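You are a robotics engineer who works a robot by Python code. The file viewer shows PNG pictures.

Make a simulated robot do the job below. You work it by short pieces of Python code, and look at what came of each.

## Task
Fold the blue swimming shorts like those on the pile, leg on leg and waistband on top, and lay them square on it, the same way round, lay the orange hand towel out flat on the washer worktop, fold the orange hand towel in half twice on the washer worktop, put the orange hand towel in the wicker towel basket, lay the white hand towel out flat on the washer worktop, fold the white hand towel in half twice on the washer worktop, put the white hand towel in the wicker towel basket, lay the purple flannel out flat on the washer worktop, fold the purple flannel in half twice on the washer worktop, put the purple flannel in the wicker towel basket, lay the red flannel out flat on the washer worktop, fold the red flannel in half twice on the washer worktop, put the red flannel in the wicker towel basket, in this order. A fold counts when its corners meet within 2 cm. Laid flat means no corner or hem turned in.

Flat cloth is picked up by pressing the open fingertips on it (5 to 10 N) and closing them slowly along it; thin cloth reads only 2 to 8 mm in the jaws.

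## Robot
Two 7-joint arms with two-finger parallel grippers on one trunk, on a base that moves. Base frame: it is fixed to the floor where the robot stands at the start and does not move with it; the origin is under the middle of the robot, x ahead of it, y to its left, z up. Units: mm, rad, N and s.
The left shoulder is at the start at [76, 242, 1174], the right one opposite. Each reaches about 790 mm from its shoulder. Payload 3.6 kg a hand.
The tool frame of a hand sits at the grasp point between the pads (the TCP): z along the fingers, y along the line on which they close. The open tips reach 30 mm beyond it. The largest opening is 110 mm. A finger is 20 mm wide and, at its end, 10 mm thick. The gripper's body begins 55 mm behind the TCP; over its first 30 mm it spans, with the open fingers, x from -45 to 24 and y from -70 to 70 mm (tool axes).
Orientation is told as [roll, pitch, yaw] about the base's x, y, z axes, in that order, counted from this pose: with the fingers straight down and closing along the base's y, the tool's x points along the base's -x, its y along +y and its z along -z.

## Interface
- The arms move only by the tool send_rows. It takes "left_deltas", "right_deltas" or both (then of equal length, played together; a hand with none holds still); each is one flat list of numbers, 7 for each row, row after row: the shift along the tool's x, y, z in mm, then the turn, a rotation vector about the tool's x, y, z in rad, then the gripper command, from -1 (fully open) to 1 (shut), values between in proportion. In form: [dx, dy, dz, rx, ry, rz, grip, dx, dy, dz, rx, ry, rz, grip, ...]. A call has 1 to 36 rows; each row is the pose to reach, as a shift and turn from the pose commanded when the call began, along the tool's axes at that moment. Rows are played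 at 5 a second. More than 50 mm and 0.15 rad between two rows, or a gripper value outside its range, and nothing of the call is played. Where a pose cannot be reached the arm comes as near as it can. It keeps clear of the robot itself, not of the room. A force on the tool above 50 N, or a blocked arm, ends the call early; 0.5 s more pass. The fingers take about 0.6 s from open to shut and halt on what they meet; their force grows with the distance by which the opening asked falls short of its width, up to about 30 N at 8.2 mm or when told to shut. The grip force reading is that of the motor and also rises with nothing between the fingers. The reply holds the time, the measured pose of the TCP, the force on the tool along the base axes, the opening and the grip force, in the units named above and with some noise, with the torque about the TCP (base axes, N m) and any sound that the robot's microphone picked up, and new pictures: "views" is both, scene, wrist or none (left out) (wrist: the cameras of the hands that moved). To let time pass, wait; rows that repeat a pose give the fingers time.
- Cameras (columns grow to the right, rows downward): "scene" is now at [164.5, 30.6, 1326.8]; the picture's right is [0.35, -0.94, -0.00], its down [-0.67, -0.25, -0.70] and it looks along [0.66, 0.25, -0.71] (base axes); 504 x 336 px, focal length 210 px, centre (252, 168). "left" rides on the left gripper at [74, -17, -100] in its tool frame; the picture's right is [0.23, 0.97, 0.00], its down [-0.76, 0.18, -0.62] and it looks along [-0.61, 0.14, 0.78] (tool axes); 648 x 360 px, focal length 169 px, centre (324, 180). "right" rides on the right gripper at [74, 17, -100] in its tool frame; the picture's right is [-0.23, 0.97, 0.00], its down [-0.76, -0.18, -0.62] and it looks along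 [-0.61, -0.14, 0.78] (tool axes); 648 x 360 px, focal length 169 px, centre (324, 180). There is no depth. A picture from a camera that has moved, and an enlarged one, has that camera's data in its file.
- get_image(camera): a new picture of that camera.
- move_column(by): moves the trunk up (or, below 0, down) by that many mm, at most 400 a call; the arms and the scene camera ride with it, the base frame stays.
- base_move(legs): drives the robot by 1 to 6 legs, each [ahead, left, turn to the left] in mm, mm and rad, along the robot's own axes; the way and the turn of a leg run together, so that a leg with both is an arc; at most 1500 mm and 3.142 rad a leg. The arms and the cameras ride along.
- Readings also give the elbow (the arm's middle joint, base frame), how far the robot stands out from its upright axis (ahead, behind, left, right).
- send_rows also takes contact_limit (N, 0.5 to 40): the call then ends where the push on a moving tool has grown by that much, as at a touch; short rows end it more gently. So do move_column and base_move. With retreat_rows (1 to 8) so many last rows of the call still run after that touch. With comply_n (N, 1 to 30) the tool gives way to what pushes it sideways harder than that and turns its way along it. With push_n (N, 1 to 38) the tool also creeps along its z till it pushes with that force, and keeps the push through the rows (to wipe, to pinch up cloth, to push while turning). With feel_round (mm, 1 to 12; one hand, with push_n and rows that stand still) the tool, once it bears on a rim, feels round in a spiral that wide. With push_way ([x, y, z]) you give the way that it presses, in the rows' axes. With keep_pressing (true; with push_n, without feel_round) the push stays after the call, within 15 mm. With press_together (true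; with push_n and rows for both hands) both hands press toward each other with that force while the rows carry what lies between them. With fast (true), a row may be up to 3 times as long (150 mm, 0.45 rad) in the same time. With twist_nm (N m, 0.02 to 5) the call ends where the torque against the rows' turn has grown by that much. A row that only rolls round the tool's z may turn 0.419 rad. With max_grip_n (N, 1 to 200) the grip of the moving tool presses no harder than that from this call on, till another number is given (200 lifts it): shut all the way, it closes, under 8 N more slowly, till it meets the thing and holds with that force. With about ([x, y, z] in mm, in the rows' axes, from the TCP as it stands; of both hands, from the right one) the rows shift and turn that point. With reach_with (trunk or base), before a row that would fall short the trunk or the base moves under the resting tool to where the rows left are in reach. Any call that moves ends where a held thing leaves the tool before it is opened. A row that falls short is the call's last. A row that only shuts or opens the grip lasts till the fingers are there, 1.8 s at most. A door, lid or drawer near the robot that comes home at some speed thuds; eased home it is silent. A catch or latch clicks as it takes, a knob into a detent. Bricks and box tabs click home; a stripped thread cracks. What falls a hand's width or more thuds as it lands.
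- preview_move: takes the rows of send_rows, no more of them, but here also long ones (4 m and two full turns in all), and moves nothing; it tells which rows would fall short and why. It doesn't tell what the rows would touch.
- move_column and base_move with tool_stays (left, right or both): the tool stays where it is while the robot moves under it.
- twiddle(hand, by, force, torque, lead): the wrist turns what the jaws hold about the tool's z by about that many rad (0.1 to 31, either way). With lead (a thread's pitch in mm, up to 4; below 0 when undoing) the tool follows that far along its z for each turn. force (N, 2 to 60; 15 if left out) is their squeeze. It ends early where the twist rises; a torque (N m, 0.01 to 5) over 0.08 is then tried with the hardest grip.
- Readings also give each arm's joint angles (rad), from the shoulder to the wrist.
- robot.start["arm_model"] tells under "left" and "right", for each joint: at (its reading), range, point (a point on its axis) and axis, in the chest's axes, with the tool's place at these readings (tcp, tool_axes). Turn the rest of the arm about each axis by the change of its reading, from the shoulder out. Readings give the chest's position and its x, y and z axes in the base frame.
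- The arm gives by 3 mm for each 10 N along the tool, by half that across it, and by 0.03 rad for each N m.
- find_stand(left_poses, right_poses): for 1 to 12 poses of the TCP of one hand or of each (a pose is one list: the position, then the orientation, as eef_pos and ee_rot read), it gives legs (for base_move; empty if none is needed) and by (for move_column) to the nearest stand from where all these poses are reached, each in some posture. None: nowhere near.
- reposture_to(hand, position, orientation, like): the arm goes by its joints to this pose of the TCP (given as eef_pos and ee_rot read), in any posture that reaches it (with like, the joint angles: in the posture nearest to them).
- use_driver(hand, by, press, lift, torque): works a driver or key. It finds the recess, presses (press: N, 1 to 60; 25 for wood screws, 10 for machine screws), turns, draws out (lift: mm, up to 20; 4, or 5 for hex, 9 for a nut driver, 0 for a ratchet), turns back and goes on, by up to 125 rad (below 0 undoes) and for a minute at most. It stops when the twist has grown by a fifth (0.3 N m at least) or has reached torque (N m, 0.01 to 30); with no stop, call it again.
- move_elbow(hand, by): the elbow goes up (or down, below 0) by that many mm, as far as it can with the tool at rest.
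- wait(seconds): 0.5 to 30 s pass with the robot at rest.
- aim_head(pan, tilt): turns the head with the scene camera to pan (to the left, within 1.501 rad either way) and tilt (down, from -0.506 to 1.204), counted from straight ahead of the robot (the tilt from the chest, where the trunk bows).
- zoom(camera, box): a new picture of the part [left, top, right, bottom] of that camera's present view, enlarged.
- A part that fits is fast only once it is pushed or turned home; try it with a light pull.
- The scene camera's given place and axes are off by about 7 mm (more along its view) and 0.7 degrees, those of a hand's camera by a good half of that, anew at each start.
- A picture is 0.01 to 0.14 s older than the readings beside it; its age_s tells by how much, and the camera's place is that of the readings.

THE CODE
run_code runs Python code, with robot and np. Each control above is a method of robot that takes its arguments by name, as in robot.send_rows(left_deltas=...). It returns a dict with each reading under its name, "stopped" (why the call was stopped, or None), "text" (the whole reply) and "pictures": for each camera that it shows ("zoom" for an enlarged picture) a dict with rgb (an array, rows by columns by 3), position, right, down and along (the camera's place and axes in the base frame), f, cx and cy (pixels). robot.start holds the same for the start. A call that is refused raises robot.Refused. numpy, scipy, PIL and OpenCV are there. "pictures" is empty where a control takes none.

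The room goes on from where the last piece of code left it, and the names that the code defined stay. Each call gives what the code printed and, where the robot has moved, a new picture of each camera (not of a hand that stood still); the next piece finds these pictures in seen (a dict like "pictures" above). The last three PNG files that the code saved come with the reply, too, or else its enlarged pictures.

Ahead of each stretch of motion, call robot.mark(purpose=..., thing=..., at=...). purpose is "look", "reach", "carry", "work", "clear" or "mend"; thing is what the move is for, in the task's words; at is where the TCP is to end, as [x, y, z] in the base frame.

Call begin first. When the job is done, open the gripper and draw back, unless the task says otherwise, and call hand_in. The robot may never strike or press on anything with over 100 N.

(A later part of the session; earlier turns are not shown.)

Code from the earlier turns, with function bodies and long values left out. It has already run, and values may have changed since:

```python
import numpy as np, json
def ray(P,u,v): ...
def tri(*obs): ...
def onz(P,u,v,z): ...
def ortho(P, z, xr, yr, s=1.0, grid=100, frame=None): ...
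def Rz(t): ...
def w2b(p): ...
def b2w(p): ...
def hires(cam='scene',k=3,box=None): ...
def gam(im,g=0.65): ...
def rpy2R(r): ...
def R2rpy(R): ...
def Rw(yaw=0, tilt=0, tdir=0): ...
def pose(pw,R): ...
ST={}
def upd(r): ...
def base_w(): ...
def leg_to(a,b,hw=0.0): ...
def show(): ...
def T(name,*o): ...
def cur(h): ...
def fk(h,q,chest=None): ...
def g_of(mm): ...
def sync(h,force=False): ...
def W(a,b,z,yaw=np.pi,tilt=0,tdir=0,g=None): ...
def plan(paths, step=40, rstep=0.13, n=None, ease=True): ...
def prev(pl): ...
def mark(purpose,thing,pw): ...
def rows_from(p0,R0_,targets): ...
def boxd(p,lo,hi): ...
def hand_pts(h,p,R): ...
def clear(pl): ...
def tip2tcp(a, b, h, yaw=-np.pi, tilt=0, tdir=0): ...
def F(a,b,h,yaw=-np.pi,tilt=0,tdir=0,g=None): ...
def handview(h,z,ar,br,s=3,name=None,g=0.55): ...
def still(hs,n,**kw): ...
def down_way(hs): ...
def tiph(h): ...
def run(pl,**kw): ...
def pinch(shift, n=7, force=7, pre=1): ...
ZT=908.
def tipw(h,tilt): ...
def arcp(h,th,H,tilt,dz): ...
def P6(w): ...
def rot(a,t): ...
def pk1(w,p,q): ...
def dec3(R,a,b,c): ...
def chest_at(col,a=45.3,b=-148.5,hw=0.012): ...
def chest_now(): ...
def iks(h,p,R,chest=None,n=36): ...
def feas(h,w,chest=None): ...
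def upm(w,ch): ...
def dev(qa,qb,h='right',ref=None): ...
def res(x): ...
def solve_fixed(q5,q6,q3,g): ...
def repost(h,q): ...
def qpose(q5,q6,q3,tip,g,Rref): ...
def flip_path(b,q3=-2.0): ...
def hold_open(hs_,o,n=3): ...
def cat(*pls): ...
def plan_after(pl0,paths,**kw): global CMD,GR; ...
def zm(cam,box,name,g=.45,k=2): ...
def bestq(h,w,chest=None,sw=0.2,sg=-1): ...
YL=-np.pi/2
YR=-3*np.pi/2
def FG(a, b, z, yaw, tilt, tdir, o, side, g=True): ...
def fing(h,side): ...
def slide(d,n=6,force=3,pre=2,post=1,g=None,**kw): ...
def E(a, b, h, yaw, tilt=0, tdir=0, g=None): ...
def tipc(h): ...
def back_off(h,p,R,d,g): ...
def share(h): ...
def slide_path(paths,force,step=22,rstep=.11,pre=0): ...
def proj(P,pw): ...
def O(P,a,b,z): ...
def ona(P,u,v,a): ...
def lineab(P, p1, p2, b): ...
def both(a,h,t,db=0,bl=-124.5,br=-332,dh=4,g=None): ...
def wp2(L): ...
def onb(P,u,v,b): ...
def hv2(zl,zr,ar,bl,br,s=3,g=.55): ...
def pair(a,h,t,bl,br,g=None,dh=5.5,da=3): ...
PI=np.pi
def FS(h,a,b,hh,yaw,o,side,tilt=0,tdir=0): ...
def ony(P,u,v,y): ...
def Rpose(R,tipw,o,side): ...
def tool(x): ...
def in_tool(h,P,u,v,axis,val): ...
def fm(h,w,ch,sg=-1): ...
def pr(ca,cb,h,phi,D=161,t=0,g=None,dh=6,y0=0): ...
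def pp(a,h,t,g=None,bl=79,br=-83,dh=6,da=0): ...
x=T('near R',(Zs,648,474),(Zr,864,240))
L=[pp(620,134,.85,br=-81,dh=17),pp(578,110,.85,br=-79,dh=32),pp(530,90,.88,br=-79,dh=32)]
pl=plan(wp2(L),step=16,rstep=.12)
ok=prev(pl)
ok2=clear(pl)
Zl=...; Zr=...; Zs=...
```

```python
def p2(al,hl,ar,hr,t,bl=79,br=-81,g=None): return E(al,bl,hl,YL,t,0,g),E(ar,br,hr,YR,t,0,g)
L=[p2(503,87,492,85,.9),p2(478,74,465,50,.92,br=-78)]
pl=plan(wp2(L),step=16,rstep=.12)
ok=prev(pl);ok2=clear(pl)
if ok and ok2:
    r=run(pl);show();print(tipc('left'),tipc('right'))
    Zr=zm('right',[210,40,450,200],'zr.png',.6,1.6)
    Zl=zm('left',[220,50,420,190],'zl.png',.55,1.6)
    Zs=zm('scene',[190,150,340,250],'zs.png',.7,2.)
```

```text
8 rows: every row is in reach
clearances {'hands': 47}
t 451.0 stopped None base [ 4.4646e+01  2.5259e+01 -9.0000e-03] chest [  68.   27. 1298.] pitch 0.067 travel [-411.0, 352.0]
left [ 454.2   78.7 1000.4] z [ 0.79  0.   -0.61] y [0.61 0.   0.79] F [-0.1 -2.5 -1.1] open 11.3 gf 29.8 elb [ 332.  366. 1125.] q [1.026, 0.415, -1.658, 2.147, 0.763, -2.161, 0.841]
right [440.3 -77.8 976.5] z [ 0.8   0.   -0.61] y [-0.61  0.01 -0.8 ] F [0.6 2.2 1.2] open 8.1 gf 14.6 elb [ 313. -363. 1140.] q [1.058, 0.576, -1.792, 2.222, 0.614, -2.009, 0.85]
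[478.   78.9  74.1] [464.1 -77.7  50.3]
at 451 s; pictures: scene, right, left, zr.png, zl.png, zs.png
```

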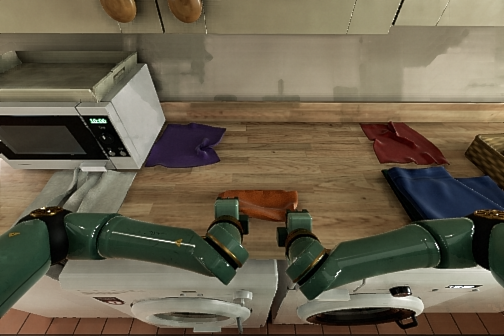

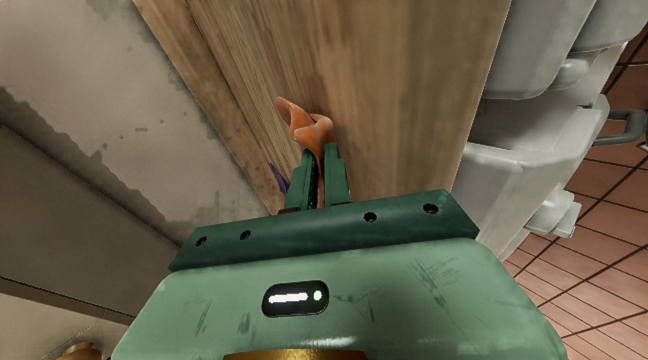

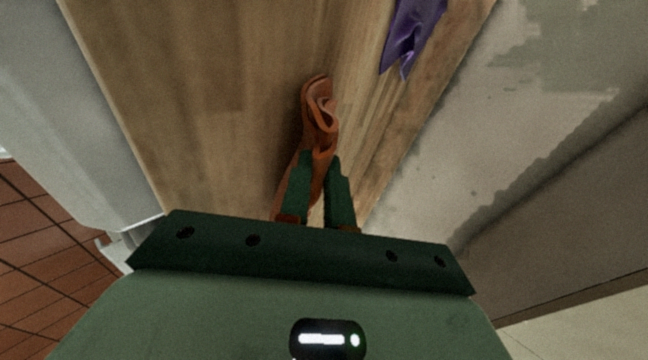

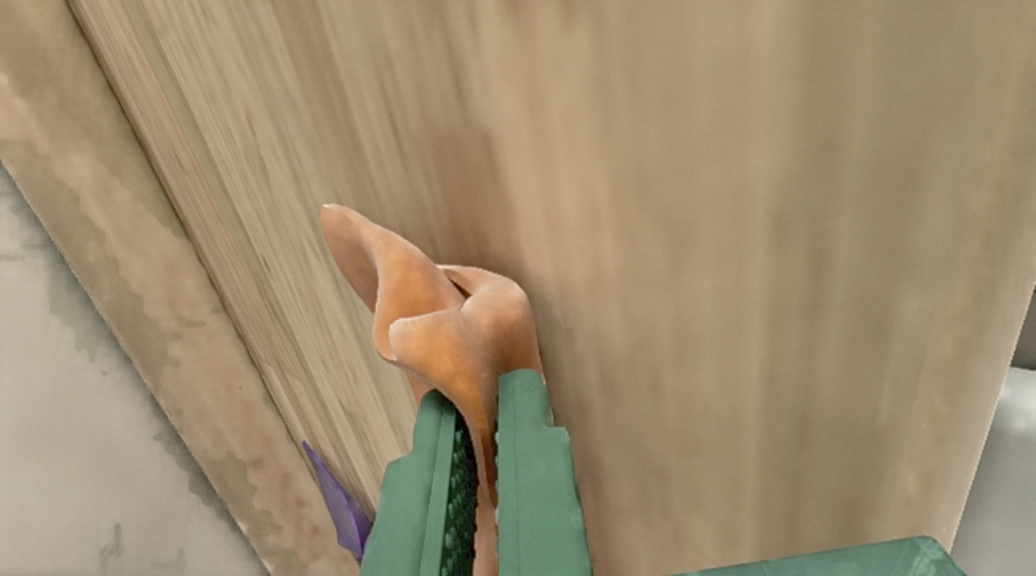

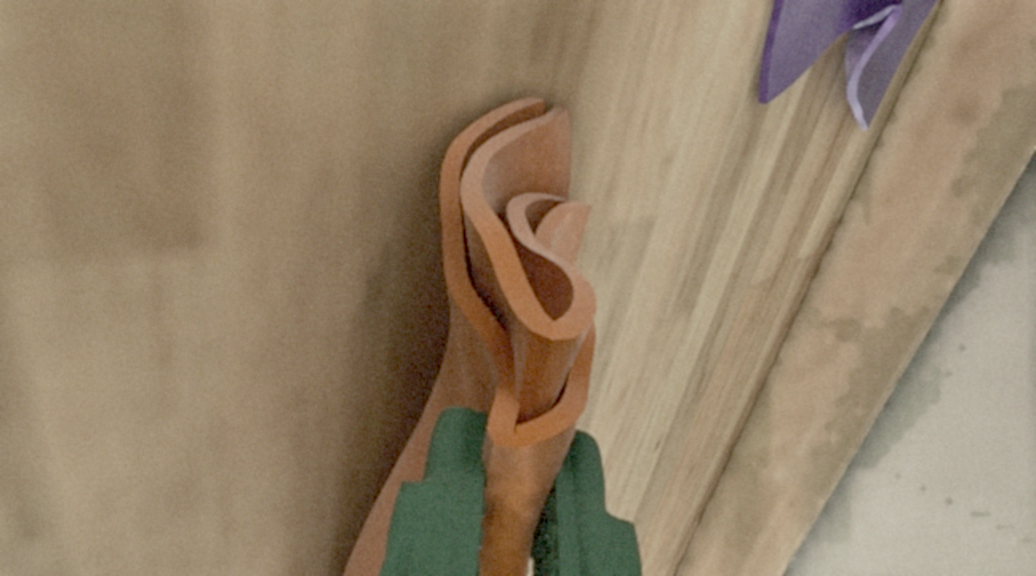

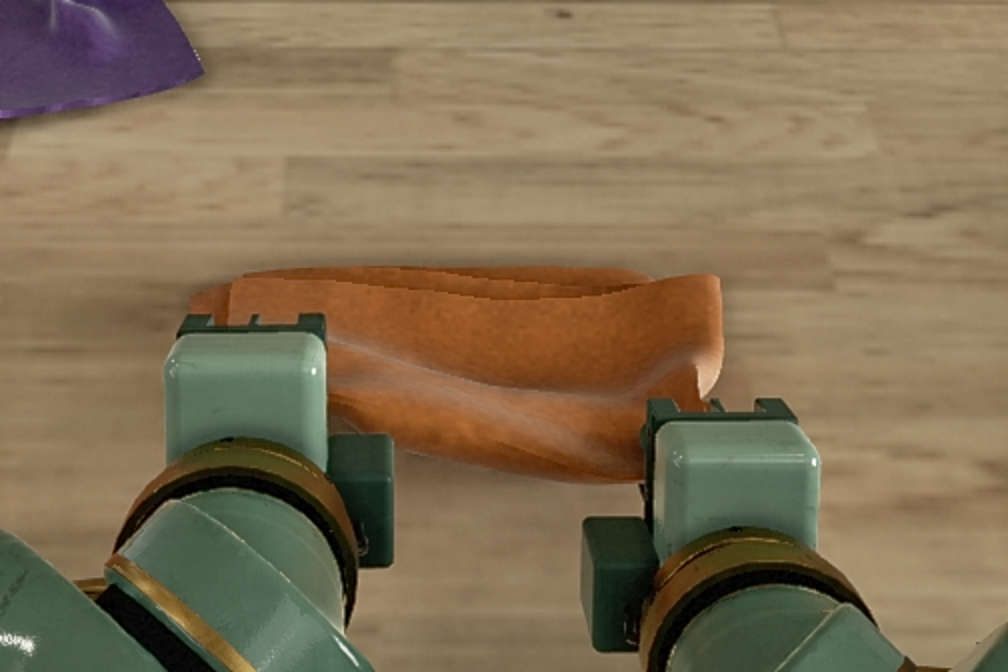

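```python
def cam_at(h,pw,R):
    s=-1 if h=='left' else 1
    c=np.array([74,17*s,-100.]);rt=np.array([-.23*s,.97,0]);dn=np.array([-.76,-.18*s,-.62]);al=np.array([-.61,-.14*s,.78])
    P=seen[h];p0,R0_=cur(h)
    return dict(position=w2b(pw)+R@(R0_.T@(np.array(P['position'])-p0)),right=R@(R0_.T@np.array(P['right'])),down=R@(R0_.T@np.array(P['down'])),along=R@(R0_.T@np.array(P['along'])),f=P['f'],cx=P['cx'],cy=P['cy'])
A=cam_at('right',[608.1,-20,973.5],Rw(-PI+.02));B=cam_at('right',[606.9,-20.6,951.7],Rw(-PI+.02))
for z in (16,24):
    print('R before',[b2w(onz(A,u,v,ZT+z)).round()[:2] for u,v in [(171,149),(518,76)]],'after',[b2w(onz(B,u,v,ZT+z)).round()[:2] for u,v in [(184,153),(509,95)]])
A=cam_at('left',[447.8,-25.6,967.5],Rw(.02));B=cam_at('left',[447.7,-24.4,945.8],Rw(.02))
for z in (10,14):
    print('L before',[b2w(onz(A,u,v,ZT+z)).round()[:2] for u,v in [(122,56),(473,144)]],'after',[b2w(onz(B,u,v,ZT+z)).round()[:2] for u,v in [(149,67),(457,150)]])
```

```text
R before [array([636., 128.]), array([ 634., -175.])] after [array([636.,  96.]), array([ 629., -154.])]
R before [array([638., 119.]), array([ 637., -167.])] after [array([639.,  87.]), array([ 632., -147.])]
L before [array([ 416., -183.]), array([412., 113.])] after [array([ 413., -148.]), array([414.,  82.])]
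L before [array([ 415., -179.]), array([411., 109.])] after [array([ 411., -144.]), array([413.,  78.])]
at 451 s; pictures: none, as the robot has not moved
```

```python
L=[p2(460,50,450,38,.92,br=-80),p2(444,23,444,29,.92,br=-81)]
pl=plan(wp2(L),step=16,rstep=.12)
ok=prev(pl);ok2=clear(pl)
if ok and ok2:
    r=run(pl);show();print(tipc('left'),tipc('right'))
    Zr=zm('right',[210,60,430,200],'zr.png',.6,1.6)
    Zl=zm('left',[240,60,440,190],'zl.png',.55,1.6)
    Zs=zm('scene',[190,160,340,260],'zs.png',.7,2.)
```

```text
6 rows: every row is in reach
clearances {'hands': 46}
t 452.6 stopped None base [ 4.4646e+01  2.5259e+01 -9.0000e-03] chest [  68.   27. 1298.] pitch 0.067 travel [-411.0, 352.0]
left [420.2  78.9 949.6] z [ 0.79  0.   -0.61] y [0.61 0.   0.79] F [ 0.3 -0.7  0. ] open 11.3 gf 29.6 elb [ 314.  362. 1099.] q [0.934, 0.4, -1.775, 2.103, 0.614, -2.143, 0.922]
right [419.8 -81.  955.6] z [ 0.79 -0.   -0.61] y [-0.61  0.01 -0.79] F [0.6 0.8 0.7] open 8.1 gf 15.1 elb [ 302. -363. 1125.] q [0.993, 0.578, -1.833, 2.22, 0.541, -2.028, 0.887]
[444.   79.   23.3] [443.7 -81.   29.4]
at 453 s; pictures: scene, right, left, zr.png, zl.png, zs.png
```

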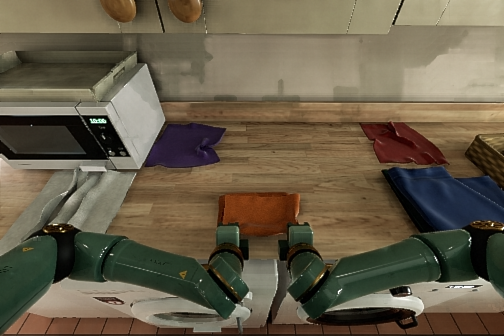

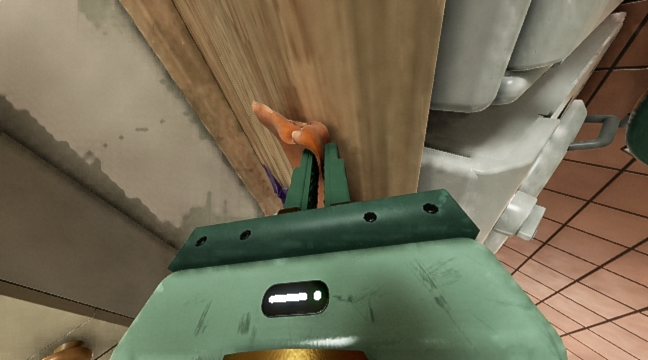

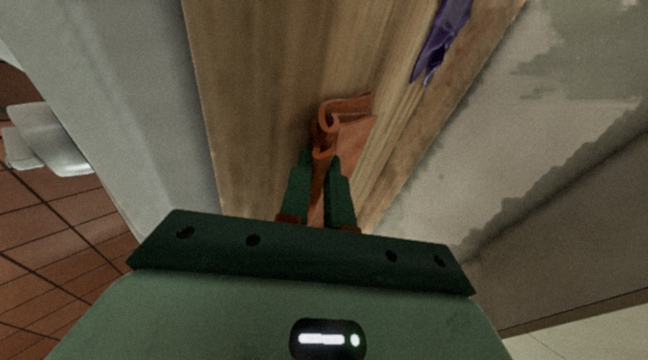

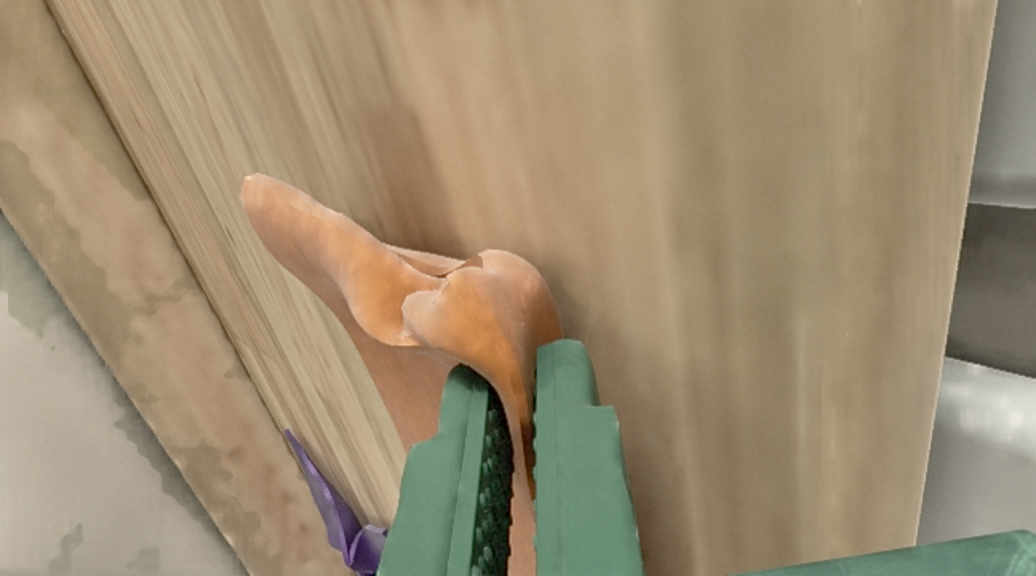

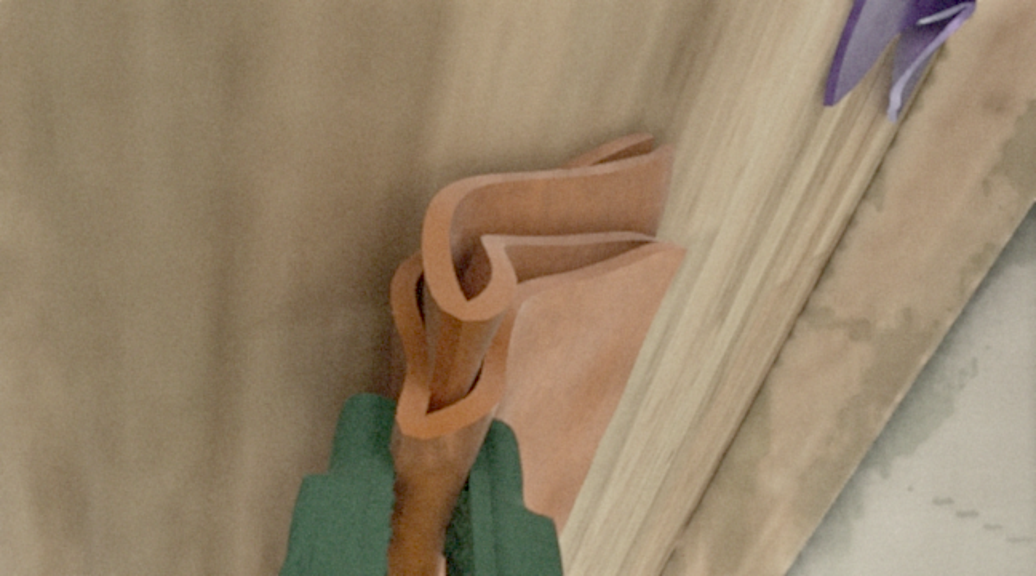

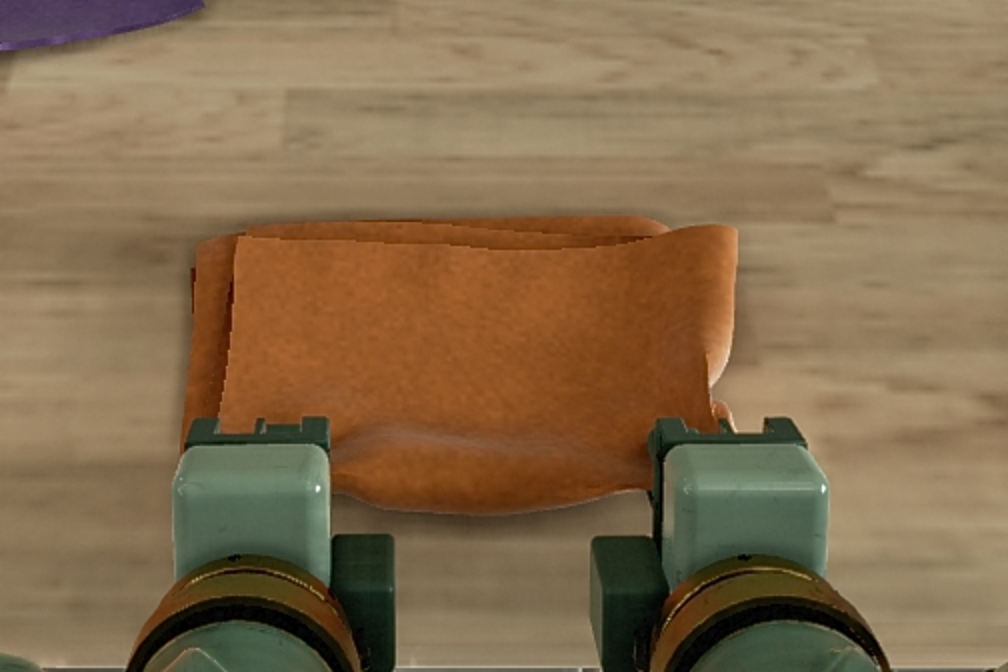

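```python
L=[pp(475,70,.7,br=-81),pp(495,130,.3,br=-81),pp(490,158,.05,br=-81),pp(500,135,0,br=-81,dh=0),pp(508,112,0,br=-80,dh=-4)]
pl=plan(wp2(L),step=24,rstep=.12)
ok=prev(pl);ok2=clear(pl)
if ok and ok2:
    mark('mend','orange hand towel',pp(505,8,0)[1]['p'])
    r=run(pl);show();print(tipc('left'),tipc('right'))
    Zr=zm('right',[210,30,450,200],'zr.png',.6,1.6)
    Zl=zm('left',[220,40,420,190],'zl.png',.55,1.6)
    Zs=zm('scene',[190,150,340,250],'zs.png',.7,2.)
```

```text
13 rows: every row is in reach
clearances {'hands': 45}
t 455.6 stopped None base [ 4.4646e+01  2.5259e+01 -9.0000e-03] chest [  69.   27. 1298.] pitch 0.067 travel [-411.0, 352.0]
left [ 507.8   79.3 1049.1] z [-0.  0. -1.] y [1. 0. 0.] F [ 0.  -0.5 -0.2] open 10.7 gf 30.2 elb [ 381.  337. 1206.] q [1.311, 0.318, -1.316, 1.588, 1.995, -2.131, 0.38]
right [ 508.2  -80.1 1046.2] z [-0. -0. -1.] y [-1. -0.  0.] F [0.5 0.3 0.7] open 7.6 gf 13.4 elb [ 370. -334. 1237.] q [1.417, 0.476, -1.468, 1.669, 2.009, -1.941, 0.232]
[507.8  79.3 111.1] [508.1 -80.1 108.2]
at 456 s; pictures: scene, right, left, zr.png, zl.png, zs.png
```

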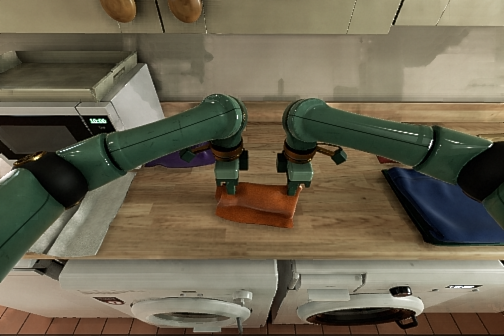

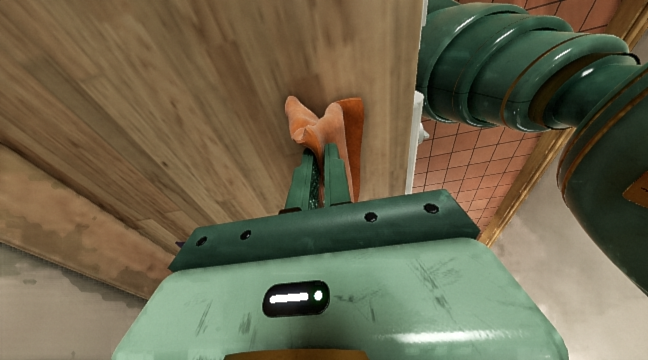

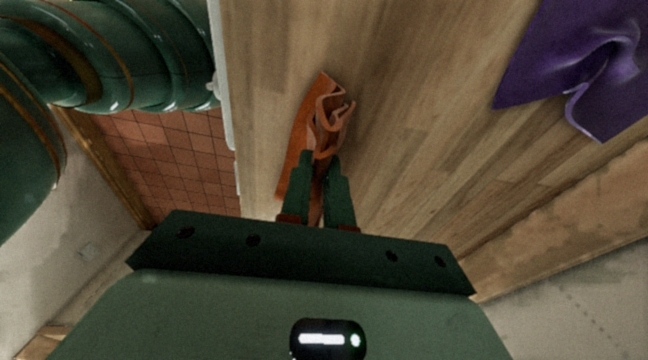

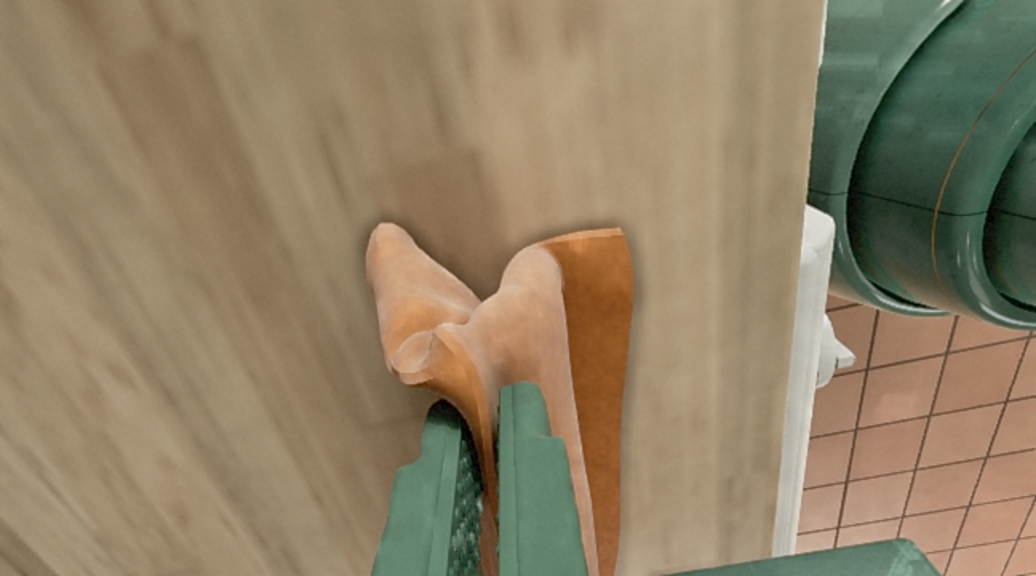

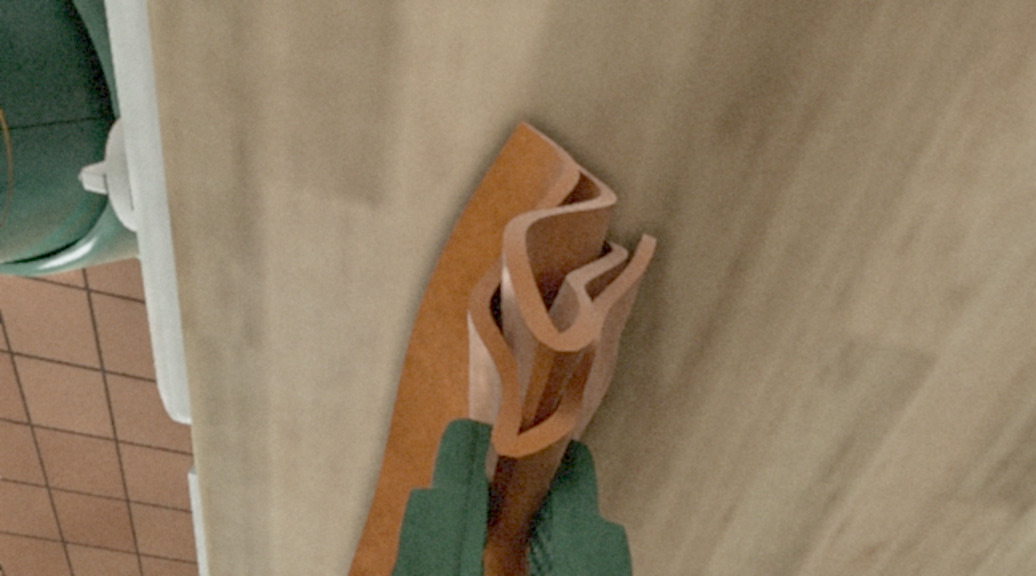

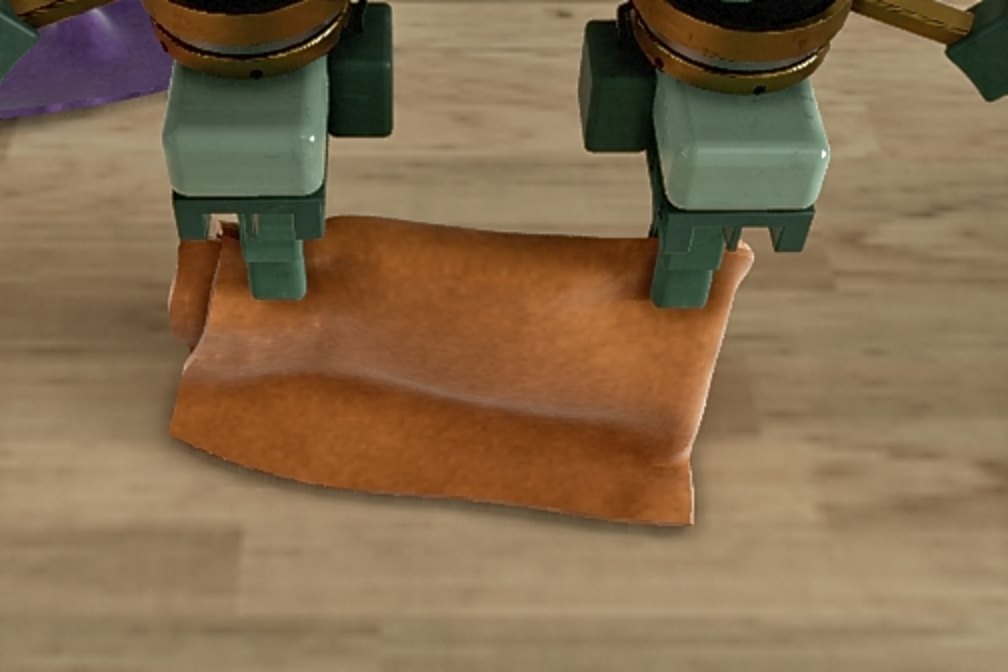

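```python
L=[pp(494,92,0,br=-80,dh=-2),pp(488,55,0,br=-80,dh=3)]
pl=plan(wp2(L),step=16,rstep=.12)
ok=prev(pl);ok2=clear(pl)
if ok and ok2:
    r=run(pl);show();print(tipc('left'),tipc('right'))
    Zr=zm('right',[190,30,470,200],'zr.png',.6,1.6)
    Zl=zm('left',[200,30,440,190],'zl.png',.55,1.6)
    Zs=zm('scene',[185,160,335,260],'zs.png',.7,2.)
```

```text
6 rows: every row is in reach
clearances {'hands': 45}
t 457.4 stopped None base [ 4.4646e+01  2.5259e+01 -9.0000e-03] chest [  68.   27. 1298.] pitch 0.067 travel [-411.0, 352.0]
left [488.2  79.2 992.8] z [-0.  0. -1.] y [ 1.  0. -0.] F [-0.3 -0.3  0.4] open 10.7 gf 30.2 elb [ 367.  342. 1170.] q [1.183, 0.332, -1.34, 1.623, 1.829, -2.04, 0.344]
right [487.7 -79.5 996.8] z [-0. -0. -1.] y [-1. -0.  0.] F [0.6 0.5 0.9] open 7.6 gf 13.5 elb [ 360. -339. 1206.] q [1.309, 0.492, -1.492, 1.714, 1.866, -1.859, 0.229]
[488.2  79.3  54.8] [487.7 -79.5  58.8]
at 457 s; pictures: scene, right, left, zr.png, zl.png, zs.png
```

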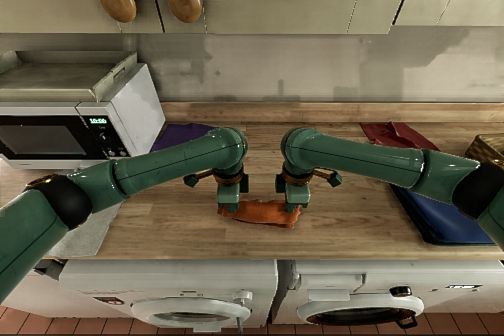

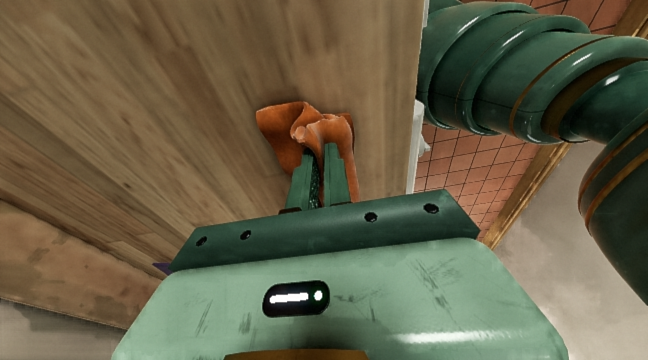

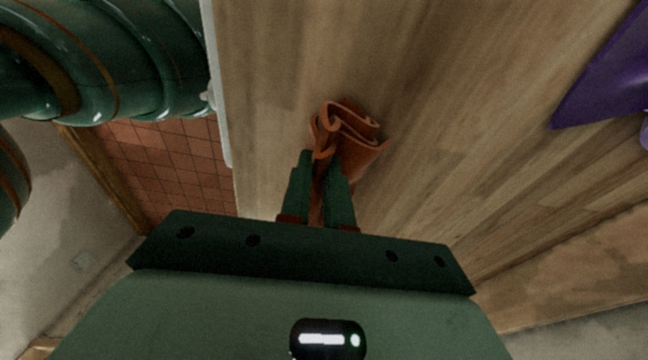

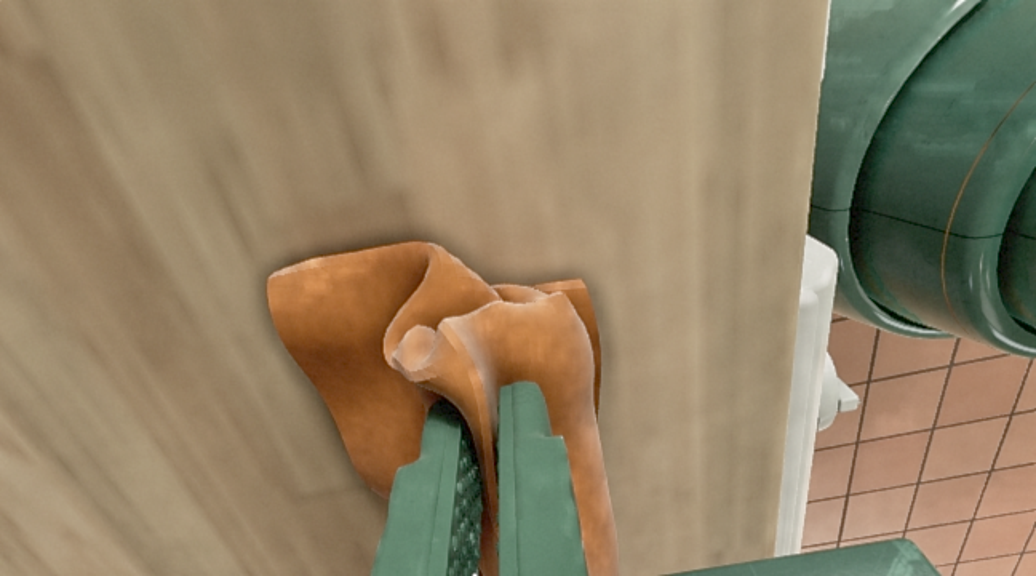

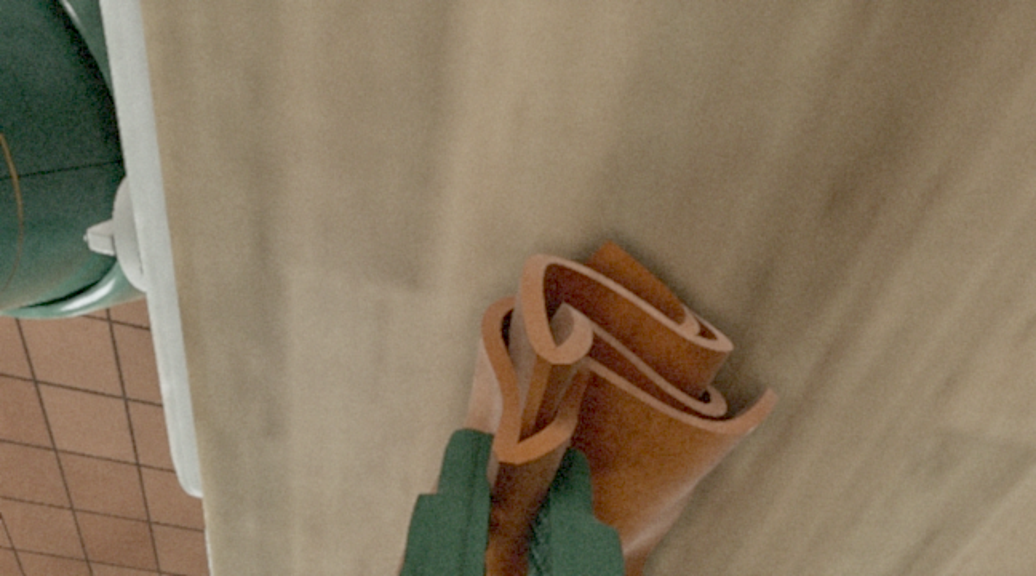

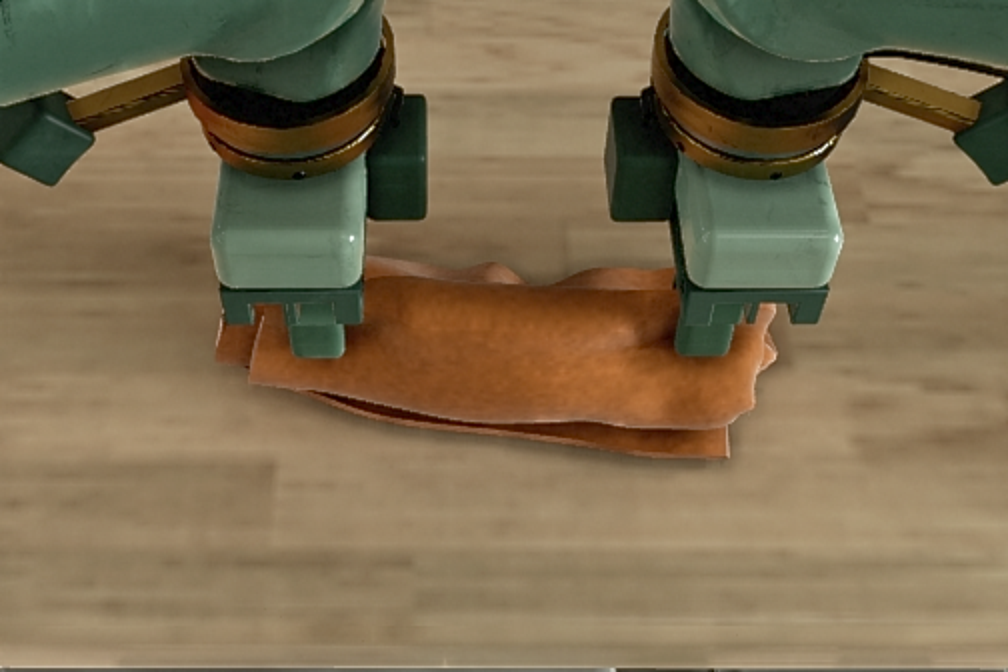

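```python
L=[pp(480,110,0,br=-80),pp(440,158,0,br=-80),pp(388,150,0,br=-80),pp(385,118,0,br=-80,da=3),pp(415,78,0,br=-80,da=5),pp(450,42,-.1,br=-80,da=6)]
pl=plan(wp2(L),step=26,rstep=.12)
ok=prev(pl);ok2=clear(pl)
if ok and ok2:
    r=run(pl);show();print(tipc('left'),tipc('right'))
    Zr=zm('right',[190,30,470,200],'zr.png',.6,1.6)
    Zl=zm('left',[180,30,440,190],'zl.png',.55,1.6)
    Zs=zm('scene',[185,190,335,290],'zs.png',.7,2.)
```

```text
14 rows: every row is in reach
clearances {'hands': 45}
t 460.6 stopped None base [ 4.4646e+01  2.5259e+01 -9.0000e-03] chest [  68.   27. 1298.] pitch 0.067 travel [-411.0, 352.0]
left [447.   78.6 979.8] z [-0.1  0.  -1. ] y [ 1.   0.  -0.1] F [-0.1 -0.5  0.4] open 10.4 gf 29.8 elb [ 360.  348. 1162.] q [1.155, 0.354, -1.375, 1.698, 1.911, -2.053, 0.417]
right [458.6 -80.  986.2] z [-0.11  0.   -0.99] y [-0.99 -0.    0.11] F [0.3 0.4 0.7] open 7.6 gf 12.9 elb [ 358. -341. 1205.] q [1.306, 0.501, -1.532, 1.738, 1.957, -1.861, 0.246]
[444.1  78.6  41.9] [455.5 -80.   48.4]
at 461 s; pictures: scene, right, left, zr.png, zl.png, zs.png
```

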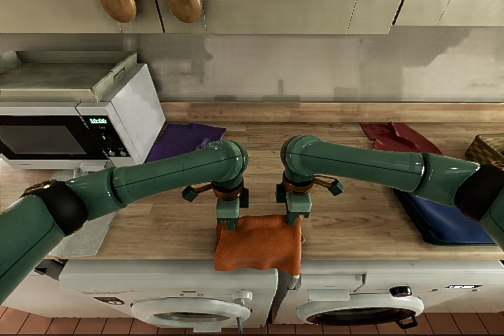

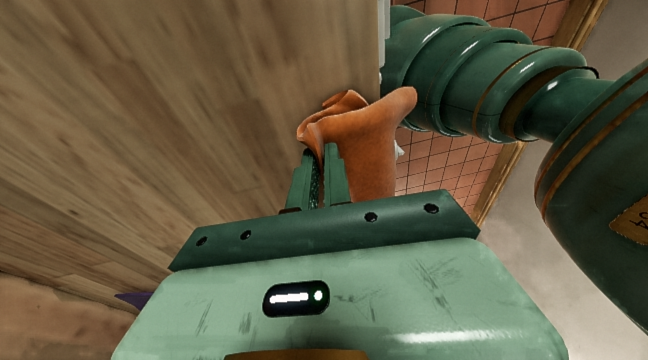

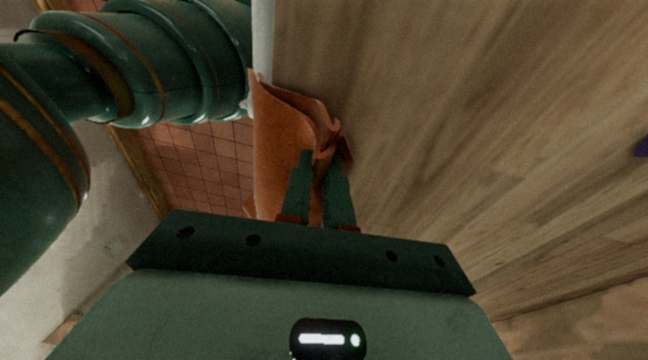

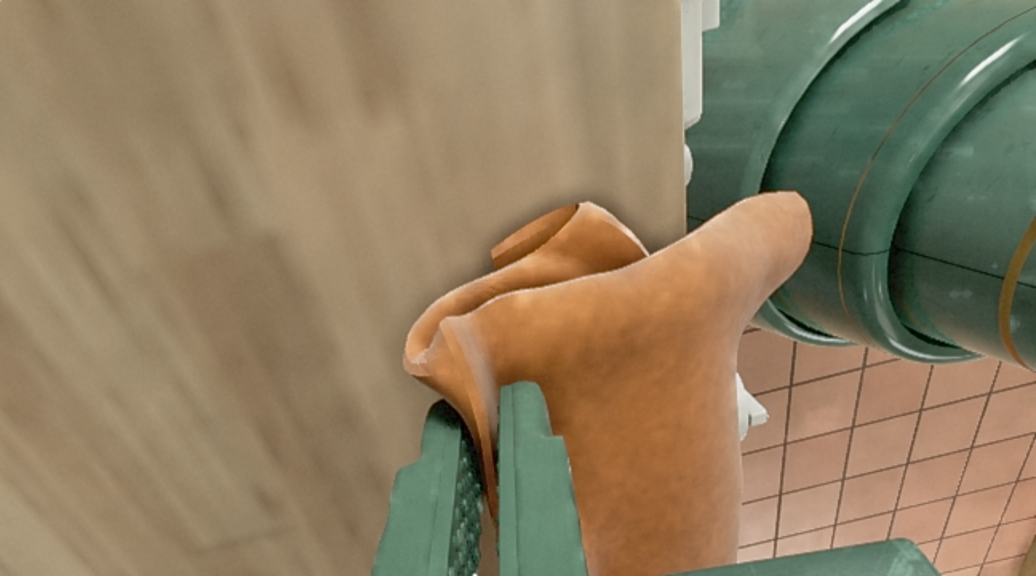

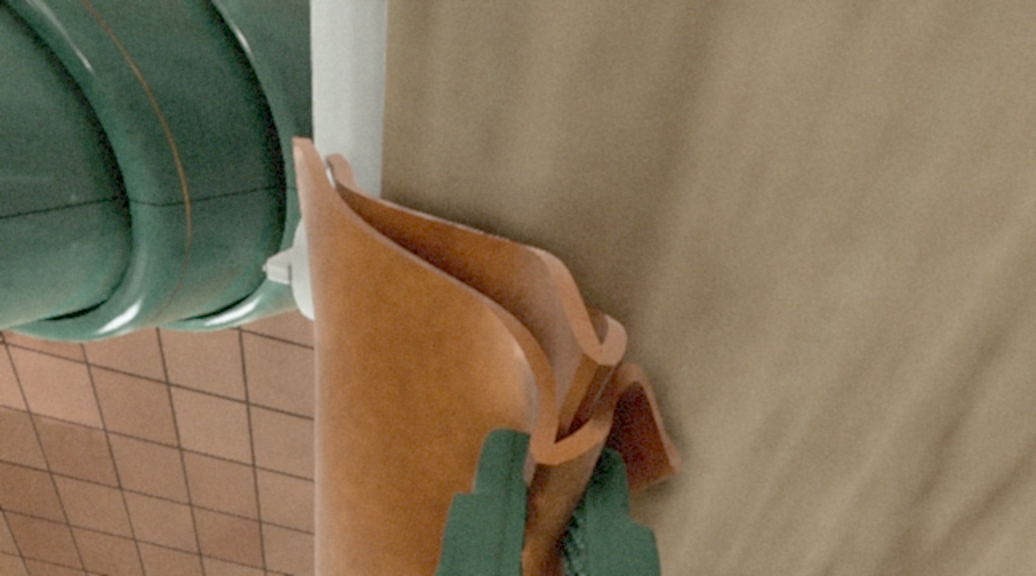

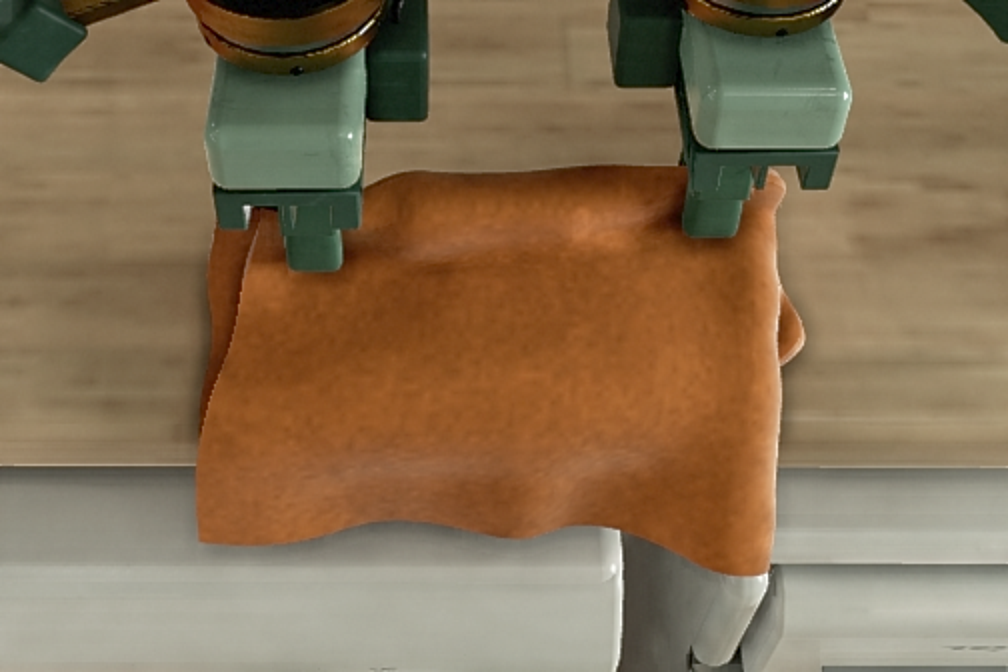

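```python
print('edge',b2w(onz(Zl,385,80,ZT)).round(),b2w(onz(Zr,683,100,ZT+6)).round(),b2w(onz(Zs,100,466,ZT)).round(),b2w(onz(Zs,900,468,ZT)).round())
print('cams',b2w(Zl['position']).round(),b2w(Zr['position']).round(),b2w(Zs['position']).round())
for z in (0,-20,-40,-60,-80,-100):
    print(z,'white outer L',b2w(onz(Zl,311,80,ZT+z)).round(),'R',b2w(onz(Zr,703,80,ZT+6+z)).round(),b2w(onz(Zr,720,15,ZT+6+z)).round(),'scene bend',b2w(onz(Zs,100,565,ZT+z)).round(),b2w(onz(Zs,900,565,ZT+z)).round(),'scene edge',b2w(onz(Zs,100,466,ZT+z)).round())
x=T('Lc outer',(Zs,199,542),(Zl,297,140));print(x[2]-ZT)
x=T('Rc',(Zs,762,574),(Zr,805,200));print(x[2]-ZT)
zm('scene',[150,230,390,336],'zs2.png',.8,2.2);
```

```text
edge [382. 138. 908.] [ 391. -134.  914.] [376. 157. 908.] [ 374. -144.  908.]
cams [ 440.  152. 1081.] [ 453. -154. 1088.] [ 172.   26. 1449.]
0 white outer L [365. 134. 908.] R [ 386. -137.  914.] [ 381. -149.  914.] scene bend [341. 151. 908.] [ 340. -136.  908.] scene edge [376. 157. 908.]
-20 white outer L [356. 131. 888.] R [ 378. -135.  894.] [ 373. -148.  894.] scene bend [347. 156. 888.] [ 346. -142.  888.] scene edge [384. 162. 888.]
-40 white outer L [347. 129. 868.] R [ 370. -133.  874.] [ 365. -147.  874.] scene bend [354. 160. 868.] [ 352. -148.  868.] scene edge [391. 167. 868.]
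-60 white outer L [338. 127. 848.] R [ 362. -131.  854.] [ 357. -147.  854.] scene bend [360. 165. 848.] [ 358. -154.  848.] scene edge [399. 171. 848.]
-80 white outer L [330. 125. 828.] R [ 354. -129.  834.] [ 348. -146.  834.] scene bend [366. 170. 828.] [ 364. -160.  828.] scene edge [406. 176. 828.]
-100 white outer L [321. 123. 808.] R [ 347. -127.  814.] [ 340. -146.  814.] scene bend [372. 174. 808.] [ 371. -166.  808.] scene edge [414. 181. 808.]
Lc outer [354. 118. 894.] [0.6 0.6]
-14.5
Rc [342. -92. 887.] [1.8 1.8]
-20.899999999999977
at 461 s; pictures: zs2.png
```

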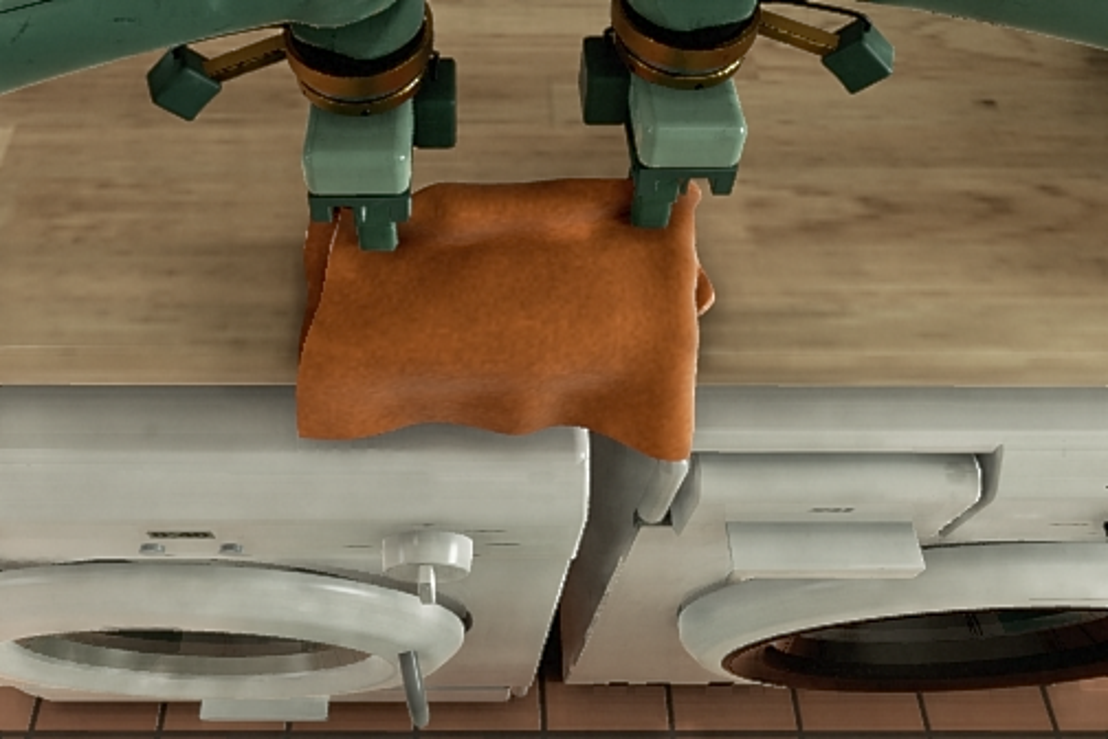

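```python
for col,aa in ((120,44),(200,44),(270,44),(120,-30),(200,-20),(200,0)):
    ch=chest_at(min(col,200),aa,25,0);ch=(ch[0]+[0,0,col-min(col,200)],ch[1])
    print('col',col,aa,[ (nm,fm(h,w,ch)) for nm,h,w in [('preL','left',E(335,103,0,YL,.95,0)),('preR','right',E(335,-80,6,YR,.95,0)),('gL','left',E(381,103,5,YL,.95,0)),('gR','right',E(381,-80,11,YR,.95,0)),
       ('hangL','left',E(420,103,300,YL,.6,0)),('hangR','right',E(420,-80,306,YR,.6,0)),('farL','left',E(600,103,130,YL,.9,0)),('farR','right',E(600,-80,136,YR,.9,0))]])
print({k:v for k,v in ST.items() if 'stands' in k or 'out' in k})
```

```text
col 120 44 [('preL', '0.26/e2.3'), ('preR', '0.19/e2.3'), ('gL', '0.30/e2.2'), ('gR', '0.23/e2.3'), ('hangL', '0.14/e2.4'), ('hangR', '0.09/e2.4'), ('farL', '0.59/e1.9'), ('farR', '0.54/e2.0')]
col 200 44 [('preL', '0.55/e2.0'), ('preR', '0.48/e2.0'), ('gL', '0.59/e1.9'), ('gR', '0.52/e2.0'), ('hangL', '0.12/e2.4'), ('hangR', '0.06/e2.5'), ('farL', '0.79/e1.7'), ('farR', '0.73/e1.8')]
col 270 44 [('preL', '0.82/e1.7'), ('preR', '0.77/e1.7'), ('gL', '0.81/e1.6'), ('gR', '0.80/e1.7'), ('hangL', '0.13/e2.4'), ('hangR', '0.07/e2.4'), ('farL', '0.78/e1.5'), ('farR', '0.87/e1.6')]
col 120 -30 [('preL', '0.35/e2.2'), ('preR', '0.29/e2.2'), ('gL', '0.43/e2.1'), ('gR', '0.36/e2.2'), ('hangL', '0.36/e2.2'), ('hangR', '0.32/e2.2'), ('farL', '0.80/e1.6'), ('farR', '0.85/e1.7')]
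col 200 -20 [('preL', '0.63/e1.9'), ('preR', '0.56/e1.9'), ('gL', '0.70/e1.8'), ('gR', '0.63/e1.9'), ('hangL', '0.32/e2.2'), ('hangR', '0.27/e2.2'), ('farL', '0.75/e1.5'), ('farR', '0.83/e1.5')]
col 200 0 [('preL', '0.60/e1.9'), ('preR', '0.53/e2.0'), ('gL', '0.66/e1.9'), ('gR', '0.59/e1.9'), ('hangL', '0.25/e2.3'), ('hangR', '0.20/e2.3'), ('farL', '0.78/e1.5'), ('farR', '0.86/e1.6')]
{'stands out': [490.0, 320.0, 390.0, 420.0], "left joints allow a turn about the tool's z of": [3.665, -3.142], "right joints allow a turn about the tool's z of": [3.316, -3.665]}
at 461 s; pictures: none, as the robot has not moved
```

```python
L=[p2(464,24,488,31,-.1,bl=78.5,br=-79)]
pl=plan(wp2(L),step=14)
pl=plan_after(pl,wp2([p2(464,25,488,32,-.1,bl=78.5,br=-79,g=34)]),n=3,ease=False)
L=[p2(464,65,488,72,-.05,bl=80,br=-79,g=34),p2(430,90,440,96,.3,bl=90,br=-79,g=34),p2(365,65,365,71,.75,bl=100,br=-79,g=34),p2(328,18,328,24,.95,bl=103,br=-79,g=34)]
pl=plan_after(pl,wp2(L),step=32)
ok=prev(pl);ok2=clear(pl)
if ok and ok2:
    mark('mend','orange hand towel',L[-1][1]['p'])
    r=run(pl);show();print(tipc('left'),tipc('right'))
    Zr=zm('right',[190,50,450,220],'zr.png',.6,1.6)
    Zl=zm('left',[200,50,460,220],'zl.png',.55,1.6)
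    Zs=zm('scene',[185,190,335,290],'zs.png',.7,2.)
```

```text
19 rows: left hand would fall short: row 15, 16, 17, 18, 19 (row 15: the arm would meet the robot's body; short by 7.0 mm and 0.035 rad; the last pose is in reach with the trunk moved by 100.0 mm; with reach_with the robot looks for a place from which the rows are in reach)
right hand would fall short: row 16, 17, 18, 19 (row 16: the arm would meet the robot's body; short by 22.0 mm and 0.105 rad; the last pose is in reach with the trunk moved by 100.0 mm; with reach_with the robot looks for a place from which the rows are in reach)
clearances {'hands': 46}
at 461 s; pictures: scene
```

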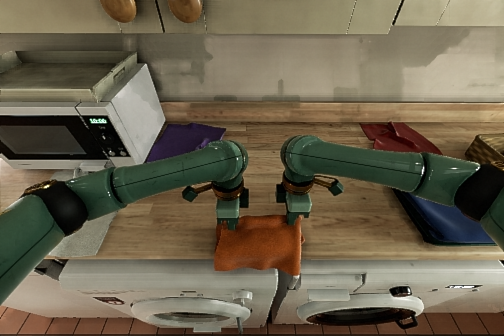

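```python
L=[p2(464,24,488,31,-.1,bl=78.5,br=-79)]
pl=plan(wp2(L),step=14)
pl=plan_after(pl,wp2([p2(464,25,488,32,-.1,bl=78.5,br=-79,g=34)]),n=4,ease=False)
if prev(pl):
    mark('mend','orange hand towel',L[-1][1]['p'])
    r=run(pl)
    r=upd(robot.move_column(by=130));sync('left',True);sync('right',True);show();print(tipc('left'),tipc('right'))
    Zs=zm('scene',[185,200,335,300],'zs.png',.7,2.)
    L=[p2(410,115,420,121,.4,bl=92,br=-79,g=34),p2(355,65,355,71,.8,bl=100,br=-79,g=34),p2(328,18,328,24,.95,bl=103,br=-79,g=34)]
    pl=plan(wp2(L),step=32);prev(pl);clear(pl)
```

```text
9 rows: every row is in reach
t 466.4 stopped None base [ 4.4646e+01  2.5259e+01 -9.0000e-03] chest [  51.   27. 1428.] pitch 0.017 travel [-541.0, 222.0]
left [ 468.    78.8 1092.2] z [-0.1  0.  -1. ] y [ 1.  -0.  -0.1] F [-0.  -0.4  0. ] open 34.0 gf 0.1 elb [ 359.  336. 1324.] q [1.237, 0.316, -1.555, 1.503, 1.901, -1.801, 0.194]
right [ 491.3  -79.3 1099.6] z [-0.1  0.  -1. ] y [-1.  -0.   0.1] F [0.4 0.3 0.5] open 34.1 gf 0.1 elb [ 350. -317. 1337.] q [1.272, 0.417, -1.557, 1.485, 1.937, -1.785, 0.052]
[465.   78.8 154.3] [488.3 -79.2 161.7]
11 rows: every row is in reach
clearances {'hands': 49}
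at 466 s; pictures: scene, right, left, zs.png
```

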